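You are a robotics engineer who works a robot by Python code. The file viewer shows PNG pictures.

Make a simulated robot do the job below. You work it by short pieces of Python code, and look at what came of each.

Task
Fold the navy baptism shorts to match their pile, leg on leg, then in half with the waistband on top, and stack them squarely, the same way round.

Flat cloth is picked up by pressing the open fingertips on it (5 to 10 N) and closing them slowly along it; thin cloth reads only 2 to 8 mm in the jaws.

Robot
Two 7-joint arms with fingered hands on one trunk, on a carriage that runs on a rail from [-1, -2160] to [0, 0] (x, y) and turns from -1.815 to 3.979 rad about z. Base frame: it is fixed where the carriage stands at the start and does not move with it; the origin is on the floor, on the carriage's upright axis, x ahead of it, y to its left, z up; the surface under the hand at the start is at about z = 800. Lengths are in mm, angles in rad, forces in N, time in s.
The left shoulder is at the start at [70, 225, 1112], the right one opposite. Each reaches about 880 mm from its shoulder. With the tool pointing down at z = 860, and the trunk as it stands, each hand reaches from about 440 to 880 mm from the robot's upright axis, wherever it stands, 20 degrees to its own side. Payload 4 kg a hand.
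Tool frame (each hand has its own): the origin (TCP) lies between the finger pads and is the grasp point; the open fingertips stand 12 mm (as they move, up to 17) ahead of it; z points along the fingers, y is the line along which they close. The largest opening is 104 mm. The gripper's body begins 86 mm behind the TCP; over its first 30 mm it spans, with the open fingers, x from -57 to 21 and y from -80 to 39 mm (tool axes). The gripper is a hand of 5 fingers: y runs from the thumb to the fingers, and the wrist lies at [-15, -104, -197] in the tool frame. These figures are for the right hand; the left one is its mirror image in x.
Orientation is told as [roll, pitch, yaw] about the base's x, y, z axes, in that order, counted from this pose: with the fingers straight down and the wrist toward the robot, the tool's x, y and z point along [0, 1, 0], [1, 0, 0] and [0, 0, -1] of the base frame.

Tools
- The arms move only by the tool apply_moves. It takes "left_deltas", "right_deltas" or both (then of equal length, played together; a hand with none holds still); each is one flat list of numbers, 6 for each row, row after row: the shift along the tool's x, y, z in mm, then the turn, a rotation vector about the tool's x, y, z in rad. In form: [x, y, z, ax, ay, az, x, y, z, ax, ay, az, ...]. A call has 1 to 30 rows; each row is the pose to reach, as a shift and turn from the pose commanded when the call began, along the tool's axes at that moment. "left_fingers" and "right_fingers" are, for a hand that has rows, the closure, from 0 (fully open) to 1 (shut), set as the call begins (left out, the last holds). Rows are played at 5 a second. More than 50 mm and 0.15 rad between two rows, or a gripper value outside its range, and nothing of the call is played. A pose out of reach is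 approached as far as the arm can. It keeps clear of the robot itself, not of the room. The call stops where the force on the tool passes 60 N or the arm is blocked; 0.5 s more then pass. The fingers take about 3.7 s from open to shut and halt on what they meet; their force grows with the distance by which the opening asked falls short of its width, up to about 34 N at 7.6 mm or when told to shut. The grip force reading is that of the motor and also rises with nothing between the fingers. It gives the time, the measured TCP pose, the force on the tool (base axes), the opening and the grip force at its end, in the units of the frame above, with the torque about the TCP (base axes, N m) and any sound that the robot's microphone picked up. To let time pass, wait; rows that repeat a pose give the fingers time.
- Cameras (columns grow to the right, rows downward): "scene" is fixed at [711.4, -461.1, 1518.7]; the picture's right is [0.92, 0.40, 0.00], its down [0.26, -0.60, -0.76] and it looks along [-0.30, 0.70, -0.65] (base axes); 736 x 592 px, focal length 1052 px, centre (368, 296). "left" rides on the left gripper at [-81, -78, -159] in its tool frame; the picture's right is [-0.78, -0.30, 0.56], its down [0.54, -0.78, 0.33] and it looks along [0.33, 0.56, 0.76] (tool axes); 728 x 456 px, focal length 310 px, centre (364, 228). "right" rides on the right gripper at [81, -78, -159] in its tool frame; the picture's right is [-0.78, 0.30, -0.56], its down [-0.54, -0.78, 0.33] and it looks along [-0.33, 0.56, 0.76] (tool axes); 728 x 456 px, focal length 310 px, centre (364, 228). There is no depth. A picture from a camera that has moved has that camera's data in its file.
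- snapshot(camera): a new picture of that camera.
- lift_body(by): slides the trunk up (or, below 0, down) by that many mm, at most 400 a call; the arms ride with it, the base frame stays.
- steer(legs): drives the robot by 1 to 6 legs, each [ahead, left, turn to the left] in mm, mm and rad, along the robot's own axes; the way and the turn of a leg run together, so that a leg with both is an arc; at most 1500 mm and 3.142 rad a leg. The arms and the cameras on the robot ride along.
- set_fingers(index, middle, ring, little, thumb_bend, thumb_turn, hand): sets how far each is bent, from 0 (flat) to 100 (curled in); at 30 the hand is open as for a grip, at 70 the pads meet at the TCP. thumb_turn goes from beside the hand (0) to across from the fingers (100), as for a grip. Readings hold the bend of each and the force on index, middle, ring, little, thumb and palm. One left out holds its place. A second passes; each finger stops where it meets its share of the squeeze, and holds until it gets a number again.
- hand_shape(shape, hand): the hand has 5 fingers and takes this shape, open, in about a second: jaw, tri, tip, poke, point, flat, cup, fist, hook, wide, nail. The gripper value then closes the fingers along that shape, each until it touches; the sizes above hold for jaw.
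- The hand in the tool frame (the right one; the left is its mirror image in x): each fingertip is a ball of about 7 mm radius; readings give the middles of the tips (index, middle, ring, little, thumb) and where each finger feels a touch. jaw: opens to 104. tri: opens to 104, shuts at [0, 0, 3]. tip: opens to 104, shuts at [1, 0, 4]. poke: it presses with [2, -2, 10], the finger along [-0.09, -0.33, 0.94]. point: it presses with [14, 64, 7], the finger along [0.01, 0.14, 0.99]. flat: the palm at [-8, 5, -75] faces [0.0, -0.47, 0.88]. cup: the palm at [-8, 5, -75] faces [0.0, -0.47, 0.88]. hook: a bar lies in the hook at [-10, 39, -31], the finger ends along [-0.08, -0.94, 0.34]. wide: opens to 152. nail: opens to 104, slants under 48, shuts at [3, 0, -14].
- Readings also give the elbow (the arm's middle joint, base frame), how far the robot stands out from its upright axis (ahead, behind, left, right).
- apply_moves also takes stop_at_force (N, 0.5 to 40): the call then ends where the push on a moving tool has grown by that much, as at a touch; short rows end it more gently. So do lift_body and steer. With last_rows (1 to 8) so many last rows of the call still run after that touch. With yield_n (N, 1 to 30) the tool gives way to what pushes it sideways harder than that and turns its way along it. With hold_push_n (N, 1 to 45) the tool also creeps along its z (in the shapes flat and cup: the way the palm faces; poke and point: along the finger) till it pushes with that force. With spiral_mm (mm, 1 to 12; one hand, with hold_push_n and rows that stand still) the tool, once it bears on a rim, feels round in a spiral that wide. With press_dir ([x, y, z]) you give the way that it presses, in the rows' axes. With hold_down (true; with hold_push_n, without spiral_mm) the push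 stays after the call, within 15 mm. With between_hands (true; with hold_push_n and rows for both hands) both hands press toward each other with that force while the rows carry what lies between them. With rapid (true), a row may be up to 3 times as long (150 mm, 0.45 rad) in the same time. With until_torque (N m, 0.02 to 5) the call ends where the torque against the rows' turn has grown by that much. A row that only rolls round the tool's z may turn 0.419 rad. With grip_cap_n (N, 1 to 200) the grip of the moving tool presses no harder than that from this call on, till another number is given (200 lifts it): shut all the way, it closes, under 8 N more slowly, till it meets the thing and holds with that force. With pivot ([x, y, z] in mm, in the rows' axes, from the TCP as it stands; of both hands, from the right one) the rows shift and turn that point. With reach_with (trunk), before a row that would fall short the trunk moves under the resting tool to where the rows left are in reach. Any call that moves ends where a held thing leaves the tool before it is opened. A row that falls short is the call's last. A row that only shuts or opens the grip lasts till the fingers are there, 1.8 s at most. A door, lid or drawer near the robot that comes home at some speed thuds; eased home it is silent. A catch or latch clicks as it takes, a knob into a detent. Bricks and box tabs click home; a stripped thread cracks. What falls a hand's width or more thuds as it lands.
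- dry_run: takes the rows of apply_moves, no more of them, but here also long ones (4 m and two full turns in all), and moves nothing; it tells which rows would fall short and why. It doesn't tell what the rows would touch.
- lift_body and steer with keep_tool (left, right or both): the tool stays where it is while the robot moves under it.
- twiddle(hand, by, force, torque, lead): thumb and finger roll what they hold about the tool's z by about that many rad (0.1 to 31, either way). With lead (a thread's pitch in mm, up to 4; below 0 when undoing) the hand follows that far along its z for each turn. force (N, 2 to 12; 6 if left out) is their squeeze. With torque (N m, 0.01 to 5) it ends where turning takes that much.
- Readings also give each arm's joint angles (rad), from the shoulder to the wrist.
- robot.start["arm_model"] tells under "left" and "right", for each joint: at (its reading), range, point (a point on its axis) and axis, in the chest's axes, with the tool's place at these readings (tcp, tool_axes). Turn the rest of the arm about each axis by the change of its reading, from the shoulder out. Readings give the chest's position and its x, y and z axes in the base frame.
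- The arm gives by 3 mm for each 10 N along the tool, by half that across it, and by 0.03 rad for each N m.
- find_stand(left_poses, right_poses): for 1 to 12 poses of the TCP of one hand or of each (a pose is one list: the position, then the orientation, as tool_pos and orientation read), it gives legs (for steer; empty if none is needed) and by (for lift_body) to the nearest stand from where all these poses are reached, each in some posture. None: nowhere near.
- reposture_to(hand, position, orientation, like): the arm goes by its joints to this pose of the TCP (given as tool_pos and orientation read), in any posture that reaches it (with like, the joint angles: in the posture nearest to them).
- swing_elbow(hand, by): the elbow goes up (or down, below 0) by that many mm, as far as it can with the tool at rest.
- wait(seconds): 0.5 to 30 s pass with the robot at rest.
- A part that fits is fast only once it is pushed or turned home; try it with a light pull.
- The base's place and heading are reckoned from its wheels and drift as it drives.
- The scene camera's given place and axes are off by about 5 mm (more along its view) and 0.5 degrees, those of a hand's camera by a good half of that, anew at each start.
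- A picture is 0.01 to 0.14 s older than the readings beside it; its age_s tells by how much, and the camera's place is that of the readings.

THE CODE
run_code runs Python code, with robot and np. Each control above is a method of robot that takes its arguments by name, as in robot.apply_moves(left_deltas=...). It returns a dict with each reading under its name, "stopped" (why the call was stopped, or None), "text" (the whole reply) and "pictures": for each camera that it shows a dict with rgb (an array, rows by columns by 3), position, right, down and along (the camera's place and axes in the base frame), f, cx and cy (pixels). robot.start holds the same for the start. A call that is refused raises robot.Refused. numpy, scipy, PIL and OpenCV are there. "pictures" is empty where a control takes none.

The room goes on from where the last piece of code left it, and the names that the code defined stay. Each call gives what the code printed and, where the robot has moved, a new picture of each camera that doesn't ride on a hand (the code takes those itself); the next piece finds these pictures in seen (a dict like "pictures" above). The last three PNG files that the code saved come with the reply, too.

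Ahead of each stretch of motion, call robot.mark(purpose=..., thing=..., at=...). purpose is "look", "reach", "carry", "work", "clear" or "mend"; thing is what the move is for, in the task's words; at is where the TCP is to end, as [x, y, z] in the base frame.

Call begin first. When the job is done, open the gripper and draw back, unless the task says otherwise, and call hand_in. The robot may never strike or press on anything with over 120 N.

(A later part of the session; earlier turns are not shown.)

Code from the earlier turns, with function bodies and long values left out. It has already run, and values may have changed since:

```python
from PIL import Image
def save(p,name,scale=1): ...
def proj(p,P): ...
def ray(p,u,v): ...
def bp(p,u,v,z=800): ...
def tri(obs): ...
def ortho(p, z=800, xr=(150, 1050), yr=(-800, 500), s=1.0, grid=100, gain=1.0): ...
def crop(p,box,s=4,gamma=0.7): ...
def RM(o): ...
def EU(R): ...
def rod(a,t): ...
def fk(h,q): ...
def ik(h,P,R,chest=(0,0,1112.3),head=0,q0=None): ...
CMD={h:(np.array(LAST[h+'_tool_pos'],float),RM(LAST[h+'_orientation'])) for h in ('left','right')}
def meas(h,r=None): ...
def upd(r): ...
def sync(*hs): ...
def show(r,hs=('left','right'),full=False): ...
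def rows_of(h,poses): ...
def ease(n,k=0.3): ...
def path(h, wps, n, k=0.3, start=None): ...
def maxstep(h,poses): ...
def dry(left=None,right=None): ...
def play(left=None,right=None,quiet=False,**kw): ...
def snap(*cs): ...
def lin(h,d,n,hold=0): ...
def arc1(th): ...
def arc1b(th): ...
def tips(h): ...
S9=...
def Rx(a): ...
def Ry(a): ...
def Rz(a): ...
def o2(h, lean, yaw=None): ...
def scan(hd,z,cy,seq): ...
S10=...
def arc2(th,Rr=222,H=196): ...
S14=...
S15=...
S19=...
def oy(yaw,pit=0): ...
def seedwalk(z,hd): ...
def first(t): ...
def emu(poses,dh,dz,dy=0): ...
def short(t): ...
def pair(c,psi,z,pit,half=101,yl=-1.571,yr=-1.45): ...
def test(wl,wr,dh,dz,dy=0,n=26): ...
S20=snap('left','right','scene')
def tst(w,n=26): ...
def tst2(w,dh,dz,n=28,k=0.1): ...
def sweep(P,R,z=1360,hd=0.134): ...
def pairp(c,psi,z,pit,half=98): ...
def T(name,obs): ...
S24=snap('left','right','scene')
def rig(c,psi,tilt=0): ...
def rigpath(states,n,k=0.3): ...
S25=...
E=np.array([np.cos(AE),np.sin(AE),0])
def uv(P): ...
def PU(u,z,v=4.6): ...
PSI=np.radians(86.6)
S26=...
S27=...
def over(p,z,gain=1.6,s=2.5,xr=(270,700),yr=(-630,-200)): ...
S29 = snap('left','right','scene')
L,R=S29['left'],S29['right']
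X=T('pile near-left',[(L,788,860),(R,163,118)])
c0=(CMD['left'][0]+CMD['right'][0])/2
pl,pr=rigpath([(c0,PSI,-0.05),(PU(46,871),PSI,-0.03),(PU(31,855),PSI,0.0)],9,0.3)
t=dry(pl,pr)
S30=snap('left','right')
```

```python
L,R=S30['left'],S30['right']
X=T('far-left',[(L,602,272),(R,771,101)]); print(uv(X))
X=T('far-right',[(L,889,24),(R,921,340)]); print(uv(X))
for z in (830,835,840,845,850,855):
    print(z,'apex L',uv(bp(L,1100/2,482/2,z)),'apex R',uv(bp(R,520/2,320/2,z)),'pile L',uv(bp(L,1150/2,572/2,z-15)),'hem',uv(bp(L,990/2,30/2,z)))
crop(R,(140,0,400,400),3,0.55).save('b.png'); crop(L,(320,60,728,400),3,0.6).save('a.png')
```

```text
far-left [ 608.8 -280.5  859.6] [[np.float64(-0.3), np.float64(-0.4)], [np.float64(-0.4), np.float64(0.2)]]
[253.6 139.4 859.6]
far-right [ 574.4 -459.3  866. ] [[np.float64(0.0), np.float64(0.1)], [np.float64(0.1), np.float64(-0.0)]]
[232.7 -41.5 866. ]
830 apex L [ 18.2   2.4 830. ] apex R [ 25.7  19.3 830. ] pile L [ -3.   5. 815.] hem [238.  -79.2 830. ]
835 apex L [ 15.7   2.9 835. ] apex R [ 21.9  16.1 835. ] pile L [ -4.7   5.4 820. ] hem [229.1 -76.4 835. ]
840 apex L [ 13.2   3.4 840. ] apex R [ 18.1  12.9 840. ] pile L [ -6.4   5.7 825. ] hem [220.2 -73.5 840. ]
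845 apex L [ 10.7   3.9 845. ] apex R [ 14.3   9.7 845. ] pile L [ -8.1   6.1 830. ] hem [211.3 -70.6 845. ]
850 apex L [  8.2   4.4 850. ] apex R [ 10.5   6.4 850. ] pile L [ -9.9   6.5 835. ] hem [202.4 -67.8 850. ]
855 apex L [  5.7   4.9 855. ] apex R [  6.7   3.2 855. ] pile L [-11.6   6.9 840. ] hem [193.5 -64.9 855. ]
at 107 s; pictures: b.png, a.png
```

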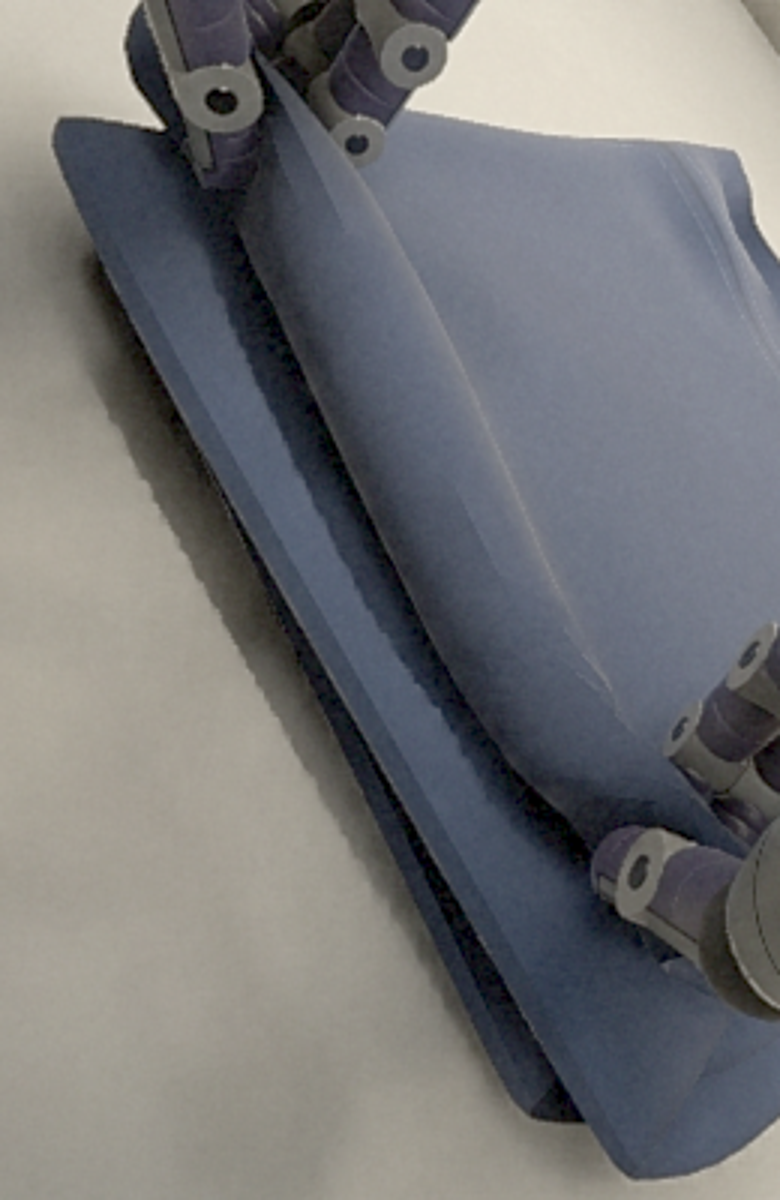

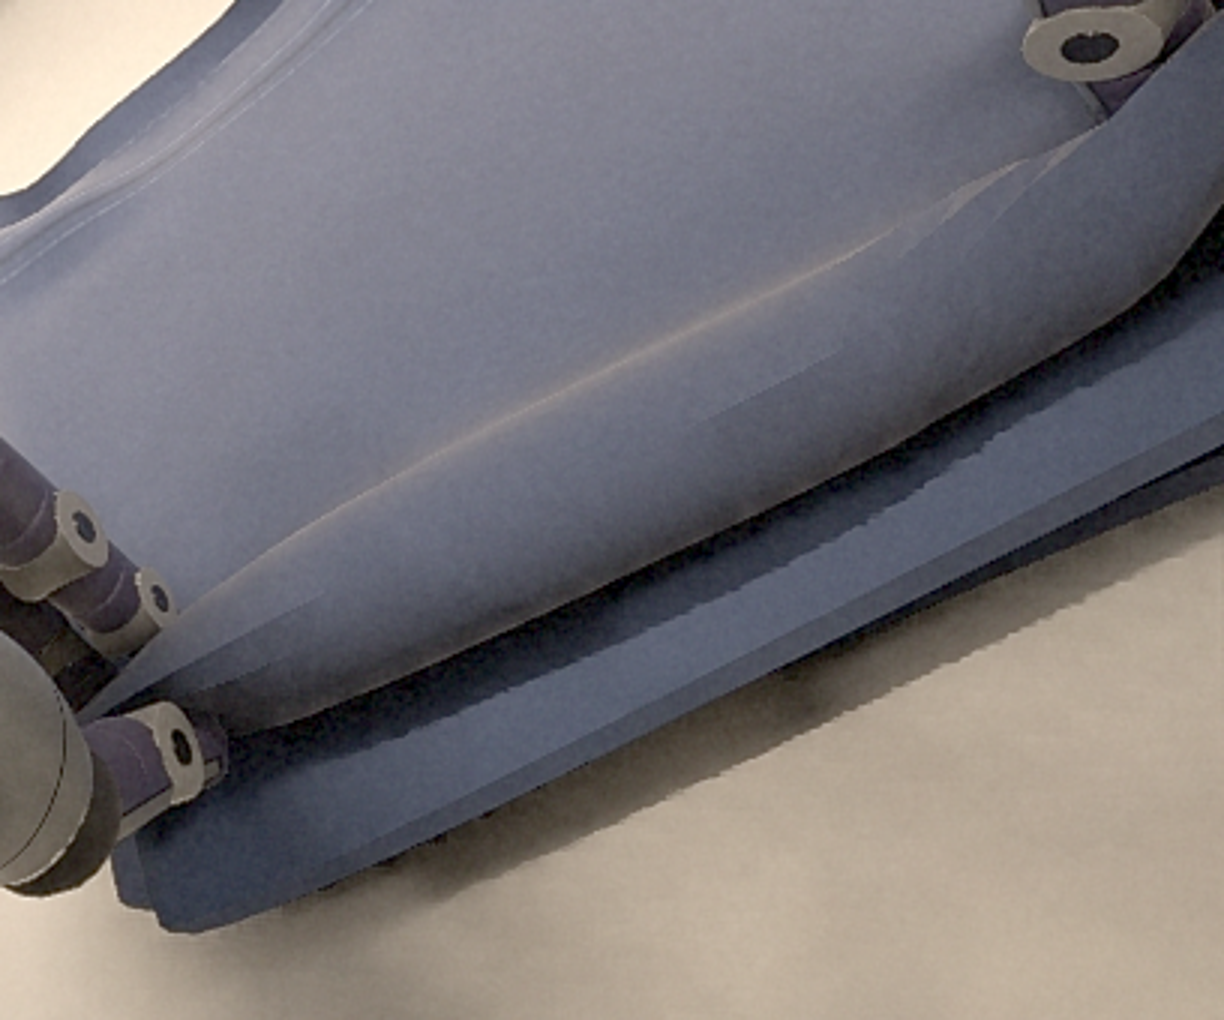

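```python
def rel(h,dend,n=9):
    p0,R0=CMD[h]
    ps=[(p0-E*d+np.array([0,0,z]),R0) for d,z in ((2,0),(5,0),(8,1),(10,3),(11,7))]
    p1=ps[-1][0]
    for s in np.linspace(0,1,n+1)[1:]:
        e=s*s*(3-2*s)*0.7+0.3*s
        ps.append((p1+np.array([dend[0]*e**2,dend[1]*e**2,dend[2]*e]),R0))
    return ps
for dl,dr in (((30,10,110),(40,-10,110)),((40,10,110),(60,-10,110)),((20,10,90),(30,-10,90))):
    pl=rel('left',dl); pr=rel('right',dr)
    print(dl,dr,dry(pl,pr)[:300])
```

```text
(30, 10, 110) (40, -10, 110) every row is in reach
left fingertips at the last pose, as now bent (base frame): [[411.0, -297.0, 968.0], [409.0, -278.0, 968.0], [408.0, -263.0, 971.0], [408.0, -249.0, 984.0], [391.0, -292.0, 967.0]]
right fingertips at the last pose, as now bent (base frame): [[405.0, -495.0, 970.0], [409.0, -51
(40, 10, 110) (60, -10, 110) every row is in reach
left fingertips at the last pose, as now bent (base frame): [[421.0, -297.0, 968.0], [419.0, -278.0, 968.0], [418.0, -263.0, 971.0], [418.0, -249.0, 984.0], [401.0, -292.0, 967.0]]
right fingertips at the last pose, as now bent (base frame): [[425.0, -495.0, 970.0], [429.0, -51
(20, 10, 90) (30, -10, 90) every row is in reach
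left fingertips at the last pose, as now bent (base frame): [[401.0, -297.0, 948.0], [399.0, -278.0, 948.0], [398.0, -263.0, 951.0], [398.0, -249.0, 964.0], [381.0, -292.0, 947.0]]
right fingertips at the last pose, as now bent (base frame): [[395.0, -495.0, 950.0], [399.0, -51
at 107 s; pictures: scene
```

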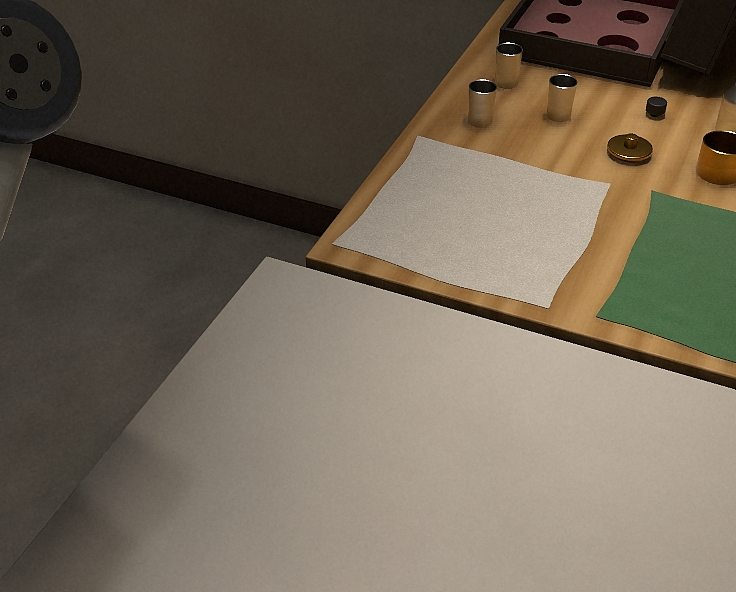

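```python
pl=rel('left',(40,10,110)); pr=rel('right',(60,-10,110))
pl=[CMD['left']]+pl; pr=[CMD['right']]+pr
robot.mark(purpose='clear',thing='navy baptism shorts',at=[float(x) for x in pl[-1][0]])
r=play(pl,pr,left_fingers=0.45,right_fingers=0.45)
S31=snap('left','right')
crop(S31['left'],(0,0,728,456),2,0.7).save('l.png'); crop(S31['right'],(0,0,728,456),2,0.6).save('r.png')
over(S31['left'],842).save('o.png')
```

```text
stopped: None | clock 111.9 | chest [0.2, -312.4, 1440.6] [-0.9, -310.5, 0.138]
  left [415.6, -291.3, 972.1] [0.002, -0.155, -0.063] F [-0.1, -0.1, -0.5] open 57.4 grip 0.1 ff [0.0, 0.0, 0.1, 0.0, 0.0, 0.0]
     q [0.827, 0.337, -1.773, 1.876, -0.059, -1.4, 1.625] elbow [262.0, 45.0, 1216.0]
  right [415.6, -505.2, 972.7] [0.0, -0.157, 0.569] F [-0.2, -0.1, -0.1] open 57.0 grip 0.0 ff [0.1, 0.1, 0.0, 0.0, 0.0, 0.1]
     q [-0.393, 0.838, -0.265, 2.1, 0.445, -0.614, 0.222] elbow [63.0, -782.0, 1219.0]
  >> left joints allow a turn about the tool's z of: [1.745, -1.047]
  >> right joints allow a turn about the tool's z of: [1.222, -4.538]
at 112 s; pictures: scene, l.png, r.png, o.png
```

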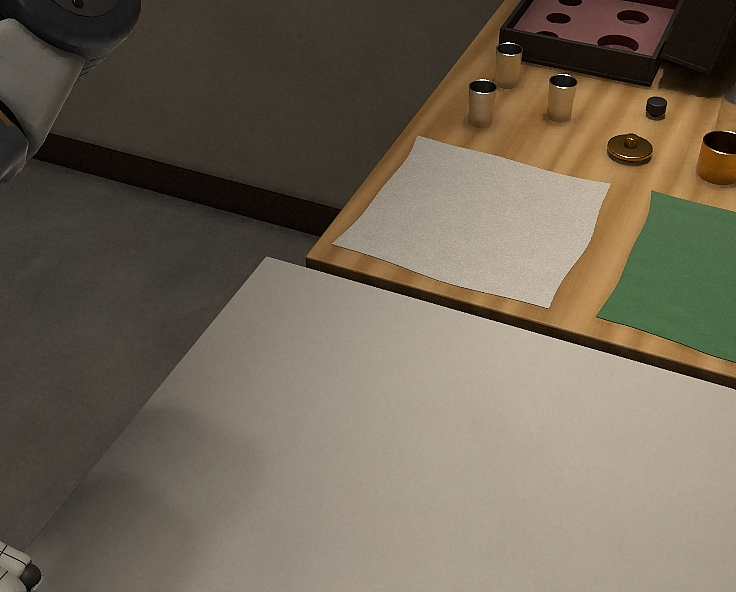

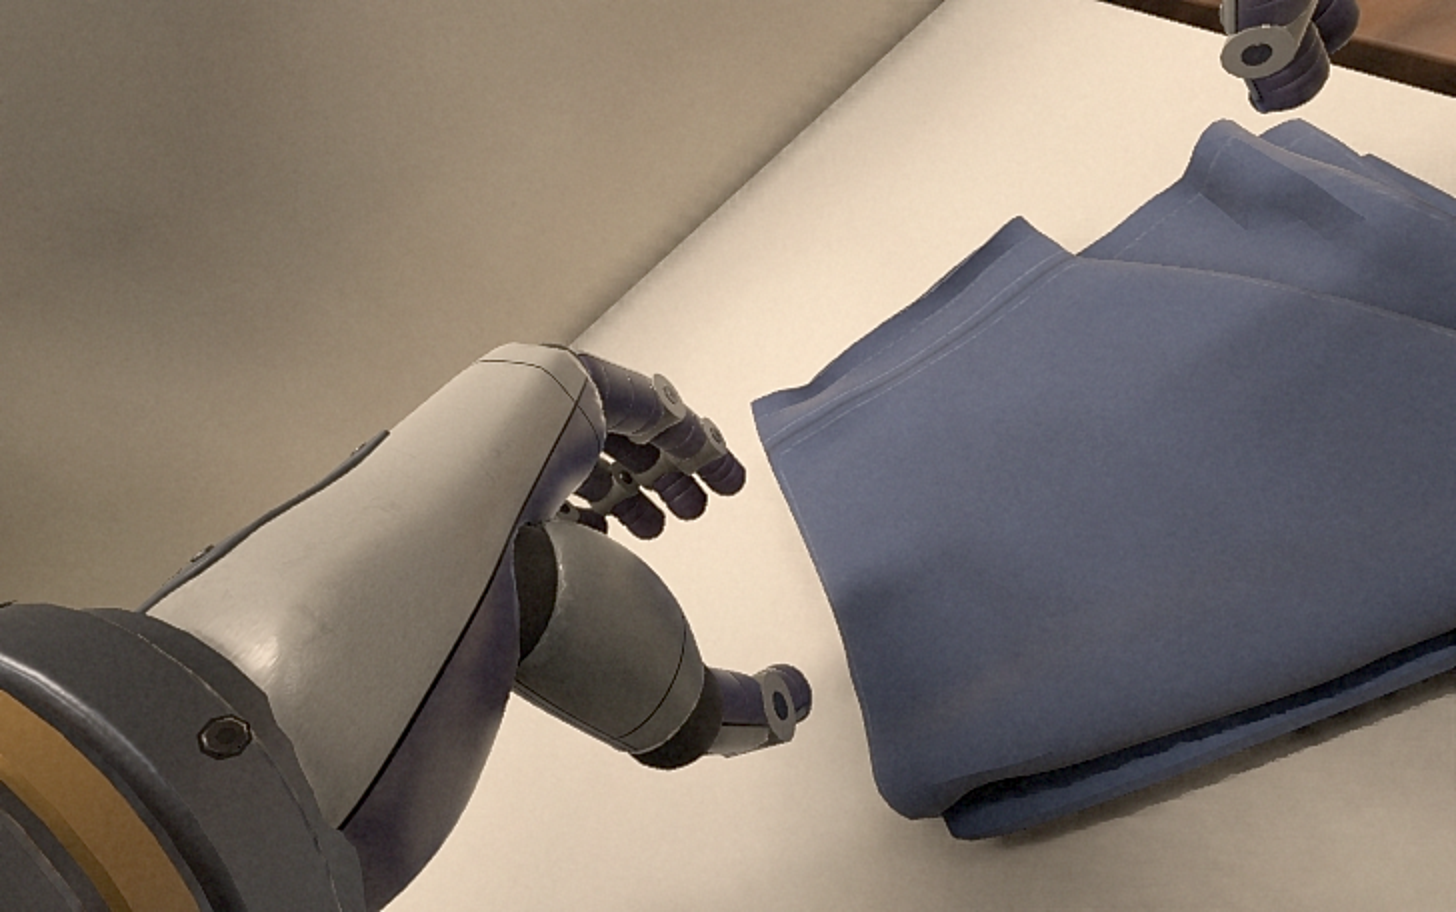

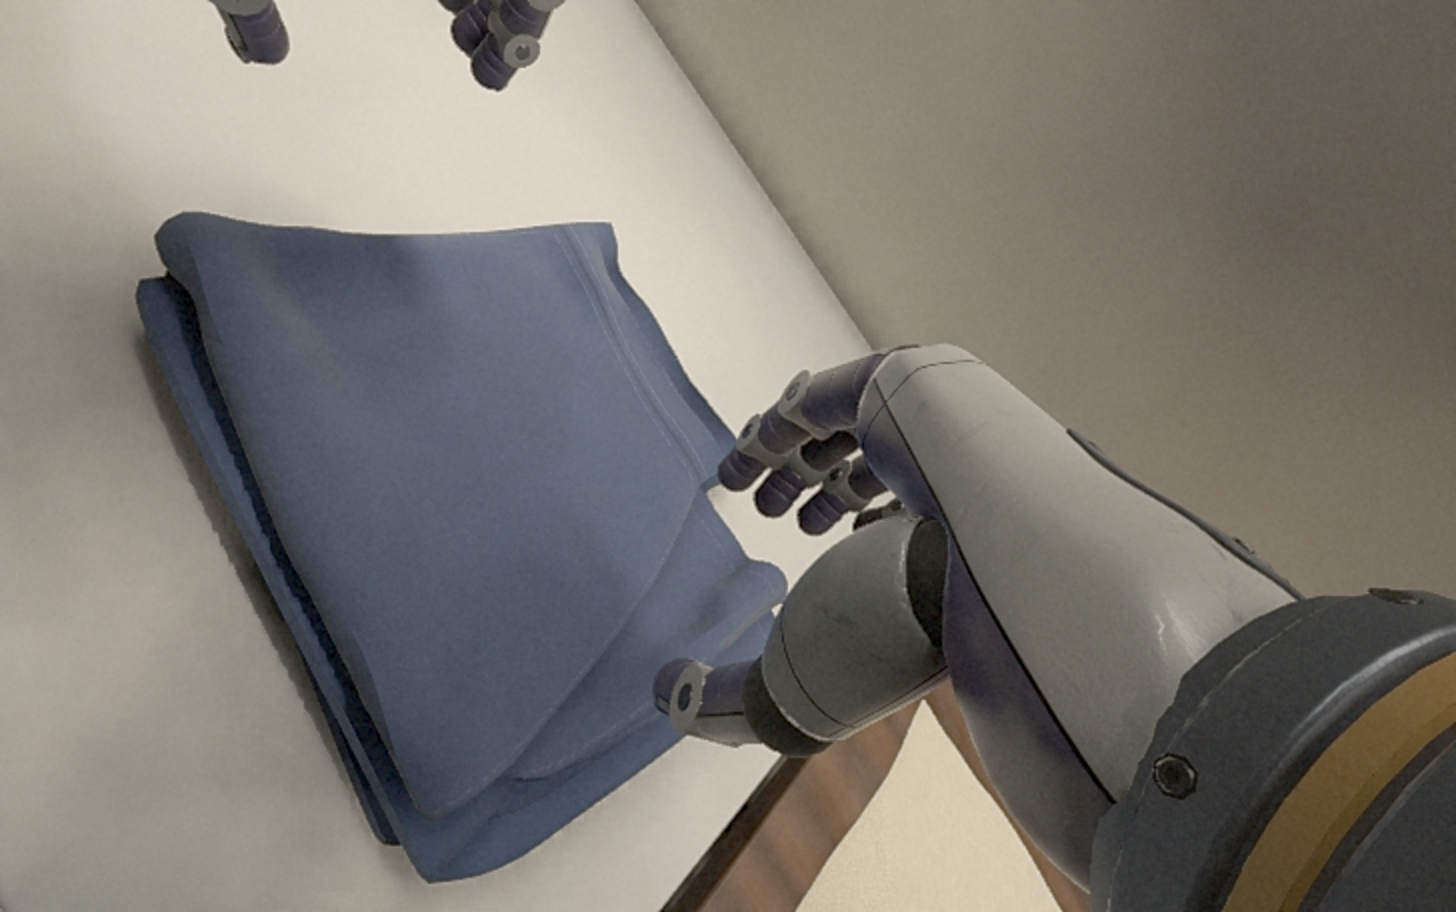

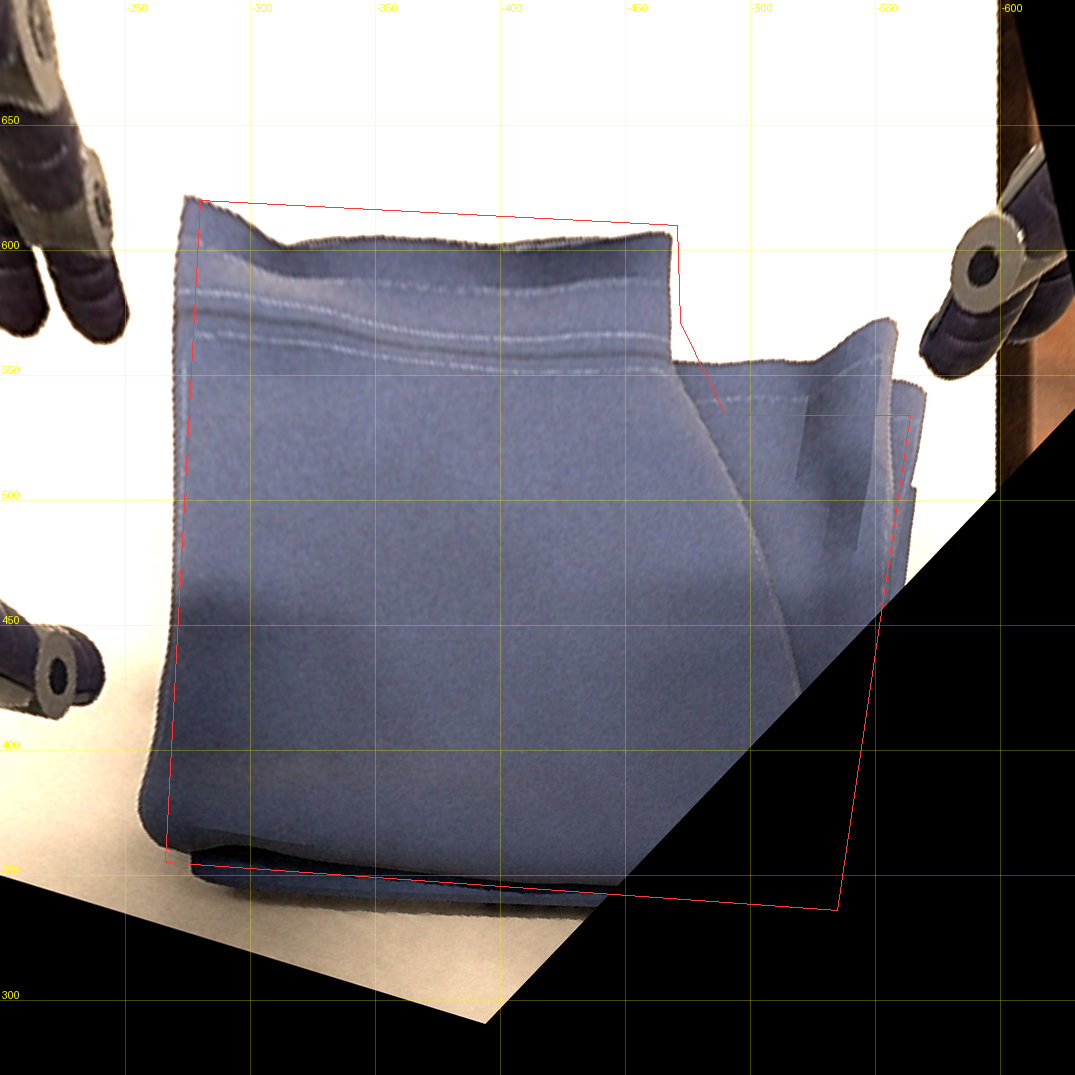

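```python
L,R=S31['left'],S31['right']
for nm,a,b in (('far-left',(751,403),(611,223)),('notch',(1077,256),(700,487)),('pucker',(1228,119),(785,575)),('pucker base',(1183,176),(750,558)),('near-left',(900,812),(165,226))):
    X=T(nm,[(L,)+a,(R,)+b]); print('   ',uv(X))
over(R,845,gain=2.2).save('o.png')
crop(L,(360,40,728,260),4,0.6).save('a.png'); crop(R,(160,220,420,450),4,0.55).save('b.png')
```

```text
far-left [ 606.5 -278.5  855.5] [[np.float64(-0.3), np.float64(-0.5)], [np.float64(-0.4), np.float64(0.2)]]
    [251.1 141.3 855.5]
notch [ 552.5 -468.3  844.1] [[np.float64(-0.1), np.float64(-0.2)], [np.float64(-0.2), np.float64(0.1)]]
    [211.5 -52.  844.1]
pucker [ 540.  -537.4  874.3] [[np.float64(-0.8), np.float64(-1.6)], [np.float64(-1.2), np.float64(0.5)]]
    [ 204.3 -121.9  874.3]
pucker base [ 546.8 -520.5  852.6] [[np.float64(-0.3), np.float64(-0.6)], [np.float64(-0.4), np.float64(0.2)]]
    [ 209.7 -104.6  852.6]
near-left [ 366.  -263.5  848.6] [[np.float64(-0.7), np.float64(-2.6)], [np.float64(-2.9), np.float64(-0.1)]]
    [ 10.2 138.1 848.6]
at 112 s; pictures: o.png, a.png, b.png
```

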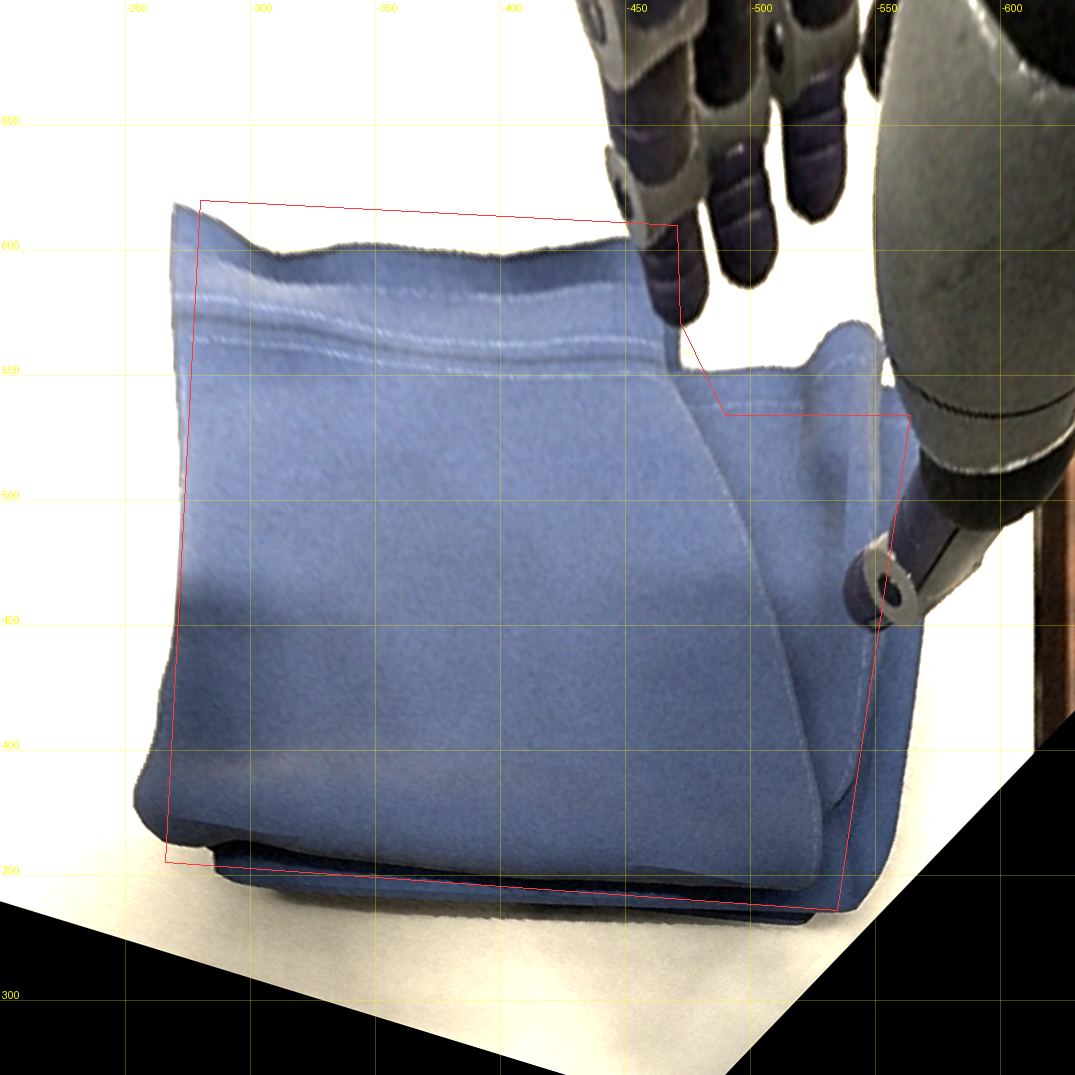

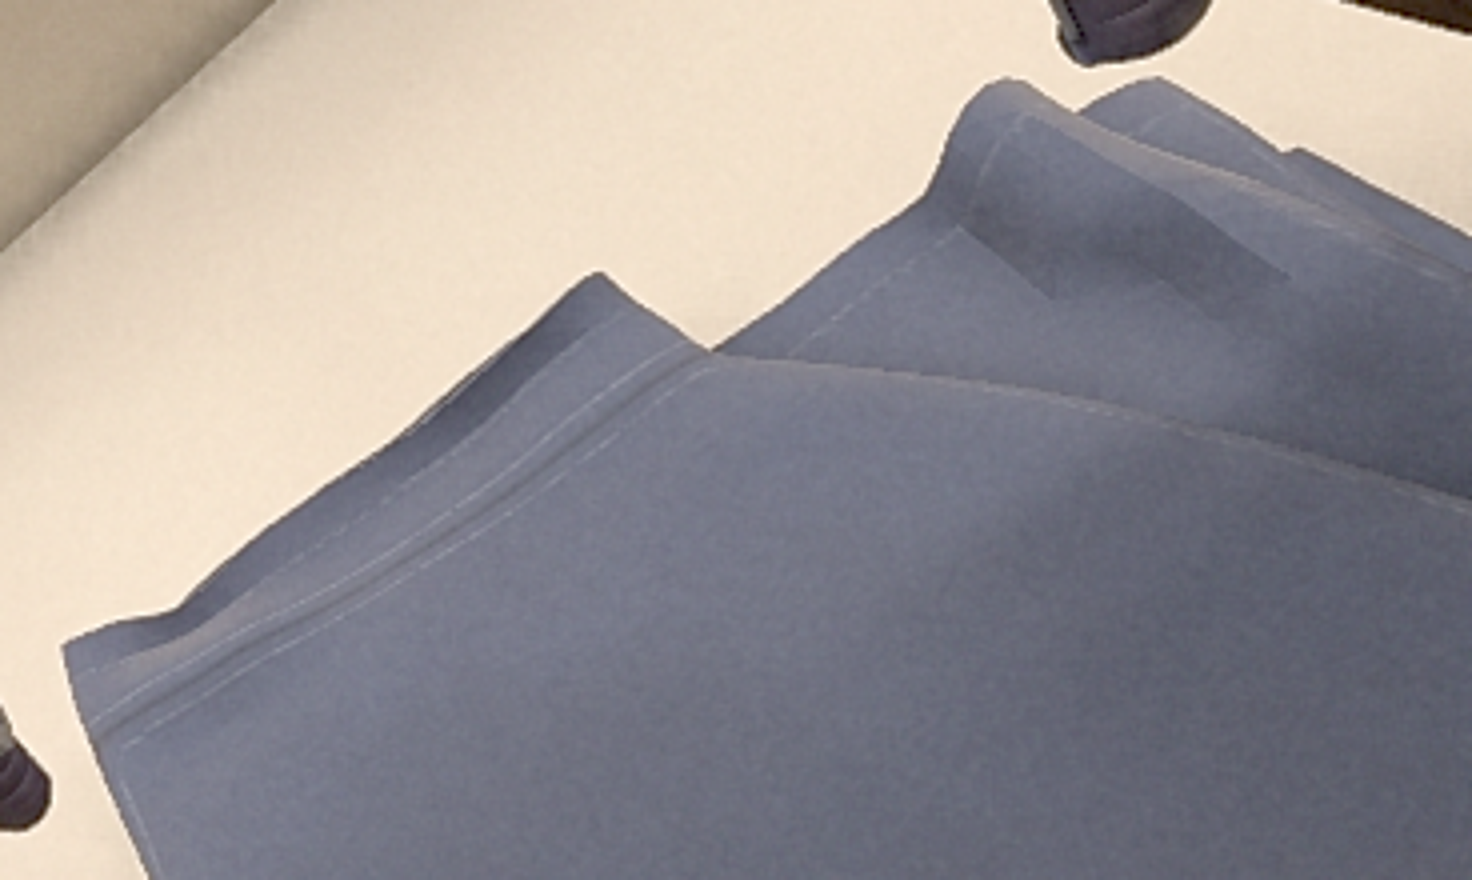

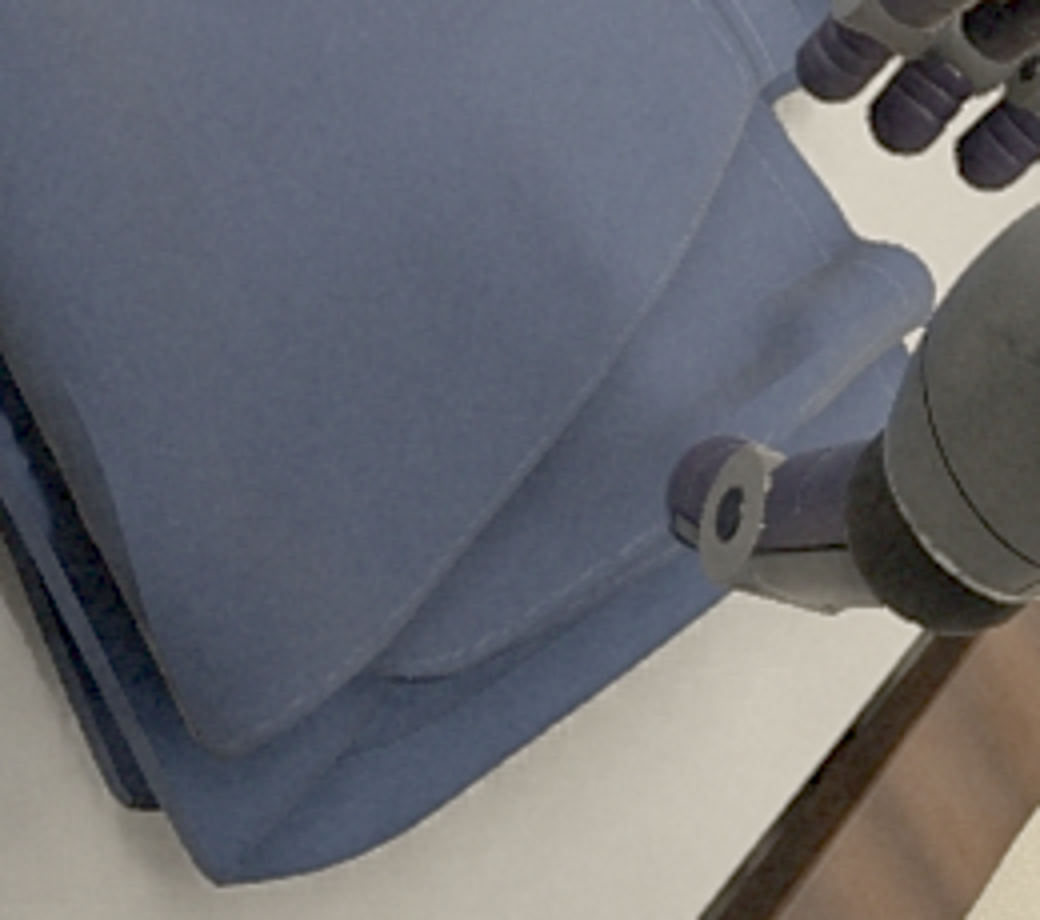

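```python
names=[k for k in globals() if k.startswith('S') and k[1:].isdigit()]
for k in sorted(names,key=lambda s:int(s[1:])):
    v=globals()[k]
    if isinstance(v,dict): print(k,{c:np.round(p['position']).tolist() for c,p in v.items() if isinstance(p,dict) and 'position' in p})
a=crop(L,(570,40,728,140),8,0.55); a.save('a.png')
b=crop(R,(320,250,410,360),10,0.5); b.save('b.png')
```

```text
S0 {'left': [491.0, 175.0, 1280.0], 'right': [500.0, -154.0, 1212.0], 'scene': [711.0, -461.0, 1519.0]}
S1 {'left': [621.0, 208.0, 1169.0], 'right': [360.0, -389.0, 1250.0], 'scene': [711.0, -461.0, 1519.0]}
S2 {'left': [622.0, 207.0, 1169.0], 'right': [590.0, -119.0, 1159.0], 'scene': [711.0, -461.0, 1519.0]}
S3 {'left': [662.0, 197.0, 1009.0], 'right': [780.0, -77.0, 1009.0], 'scene': [711.0, -461.0, 1519.0]}
S4 {'left': [662.0, 197.0, 972.0], 'right': [779.0, -77.0, 972.0]}
S5 {'left': [633.0, 196.0, 973.0], 'right': [751.0, -76.0, 973.0]}
S6 {'left': [490.0, 198.0, 1087.0], 'right': [483.0, -79.0, 1197.0]}
S7 {'left': [288.0, 195.0, 918.0], 'right': [173.0, -77.0, 936.0], 'scene': [711.0, -461.0, 1519.0]}
S8 {'left': [329.0, 196.0, 976.0], 'right': [209.0, -76.0, 974.0], 'scene': [711.0, -461.0, 1519.0]}
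S9 {'left': [300.0, 195.0, 1000.0], 'right': [181.0, -76.0, 996.0], 'scene': [711.0, -461.0, 1519.0]}
S10 {'left': [358.0, 289.0, 1051.0], 'right': [194.0, -62.0, 1074.0], 'scene': [711.0, -461.0, 1519.0]}
S11 {'left': [440.0, 370.0, 1017.0], 'right': [323.0, 208.0, 1024.0], 'scene': [711.0, -461.0, 1519.0]}
S12 {'left': [440.0, 369.0, 967.0], 'right': [322.0, 208.0, 975.0], 'scene': [711.0, -461.0, 1519.0]}
S13 {'left': [440.0, 350.0, 970.0], 'right': [322.0, 191.0, 978.0], 'scene': [711.0, -461.0, 1519.0]}
S14 {'left': [442.0, 315.0, 1040.0], 'right': [325.0, 157.0, 1036.0], 'scene': [711.0, -461.0, 1519.0]}
S15 {'left': [439.0, 64.0, 1188.0], 'right': [320.0, -84.0, 1139.0], 'scene': [711.0, -461.0, 1519.0]}
S16 {'left': [439.0, 66.0, 1188.0], 'right': [320.0, -84.0, 1139.0], 'scene': [711.0, -461.0, 1519.0]}
S17 {'left': [440.0, -189.0, 1039.0], 'right': [322.0, -322.0, 957.0], 'scene': [711.0, -461.0, 1519.0]}
S18 {'left': [439.0, -116.0, 993.0], 'right': [322.0, -273.0, 992.0], 'scene': [711.0, -461.0, 1519.0]}
S19 {'left': [440.0, -145.0, 1017.0], 'right': [320.0, -309.0, 1033.0], 'scene': [711.0, -461.0, 1519.0]}
S20 {'left': [459.0, 61.0, 1062.0], 'right': [319.0, -308.0, 1079.0], 'scene': [711.0, -461.0, 1519.0]}
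S21 {'left': [451.0, 113.0, 1014.0], 'right': [330.0, 148.0, 1011.0], 'scene': [711.0, -461.0, 1519.0]}
S22 {'left': [448.0, 111.0, 962.0], 'right': [331.0, 146.0, 963.0], 'scene': [711.0, -461.0, 1519.0]}
S23 {'left': [448.0, 95.0, 964.0], 'right': [338.0, 133.0, 963.0], 'scene': [711.0, -461.0, 1519.0]}
S24 {'left': [448.0, 95.0, 1040.0], 'right': [339.0, 132.0, 1040.0], 'scene': [711.0, -461.0, 1519.0]}
S25 {'left': [446.0, -57.0, 1240.0], 'right': [356.0, -128.0, 1246.0], 'scene': [711.0, -461.0, 1519.0]}
S26 {'left': [553.0, -397.0, 1220.0], 'right': [510.0, -503.0, 1224.0], 'scene': [711.0, -461.0, 1519.0]}
S27 {'left': [410.0, -386.0, 1123.0], 'right': [366.0, -493.0, 1121.0]}
S28 {'left': [314.0, -380.0, 1024.0], 'right': [269.0, -485.0, 1022.0]}
S29 {'left': [314.0, -380.0, 1024.0], 'right': [269.0, -485.0, 1022.0], 'scene': [711.0, -461.0, 1519.0]}
S30 {'left': [280.0, -376.0, 1002.0], 'right': [235.0, -482.0, 1000.0]}
S31 {'left': [308.0, -366.0, 1117.0], 'right': [284.0, -492.0, 1118.0]}
at 112 s; pictures: a.png, b.png
```

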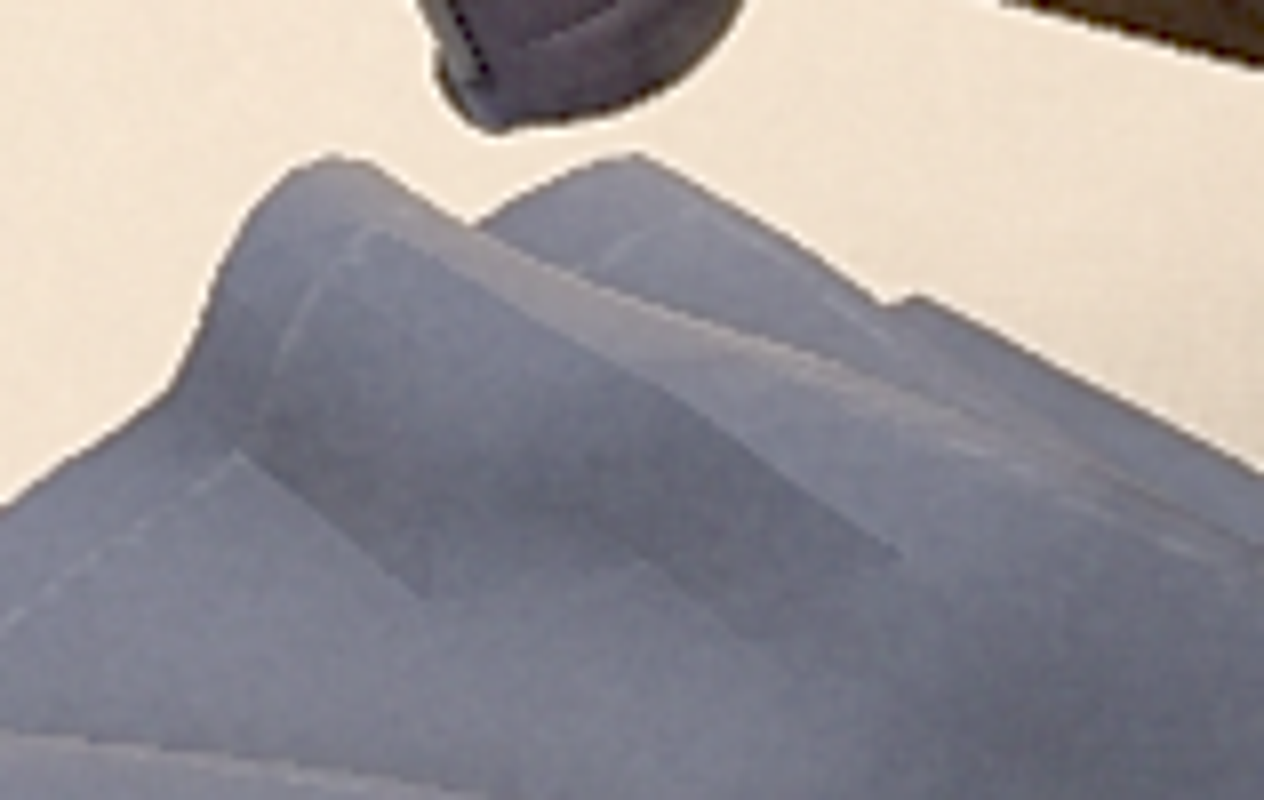

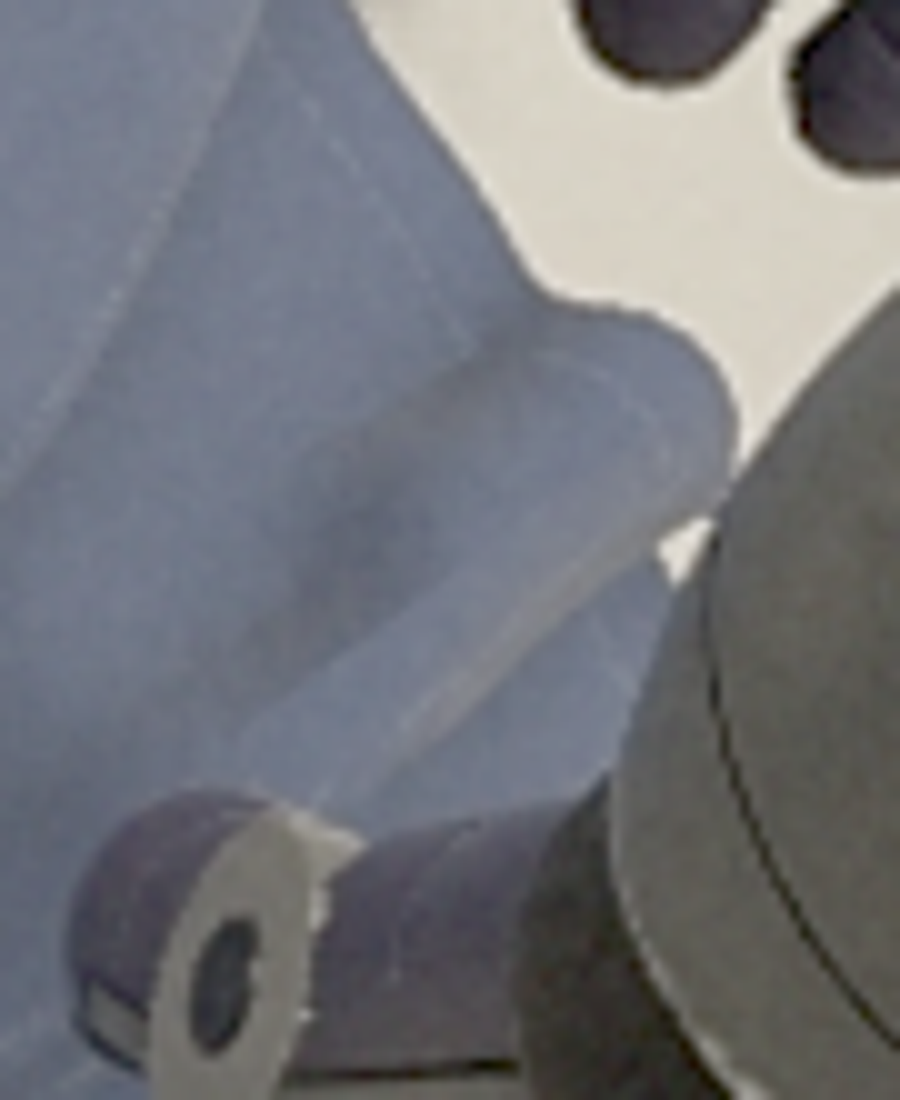

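```python
def sheet(items,name):
    ims=[]
    for S,c,P,w in items:
        p=S[c]; q,z=proj(p,np.array(P,float)); q=np.array(q).ravel()
        box=(int(q[0]-w),int(q[1]-w),int(q[0]+w),int(q[1]+w))
        ims.append(crop(p,box,1,0.55).resize((480,480),Image.BICUBIC))
    W=Image.new('RGB',(480*3,480*((len(ims)+2)//3)))
    for i,m in enumerate(ims): W.paste(m,(480*(i%3),480*(i//3)))
    W.save(name)
ims=[crop(S[c],(0,0,728,456),1,0.55) for S,c in ((S9,'right'),(S10,'right'),(S14,'right'),(S15,'right'),(S19,'right'),(S20,'right'))]
W=Image.new('RGB',(728*2,456*3))
for i,m in enumerate(ims): W.paste(m,(728*(i%2),456*(i//2)))
W.save('a.png')
ims=[crop(S[c],(0,0,728,456),1,0.55) for S,c in ((S20,'left'),(S24,'right'),(S25,'right'),(S26,'right'),(S26,'left'),(S27,'left'))]
W=Image.new('RGB',(728*2,456*3))
for i,m in enumerate(ims): W.paste(m,(728*(i%2),456*(i//2)))
W.save('b.png')
```

```text
at 112 s; pictures: a.png, b.png
```

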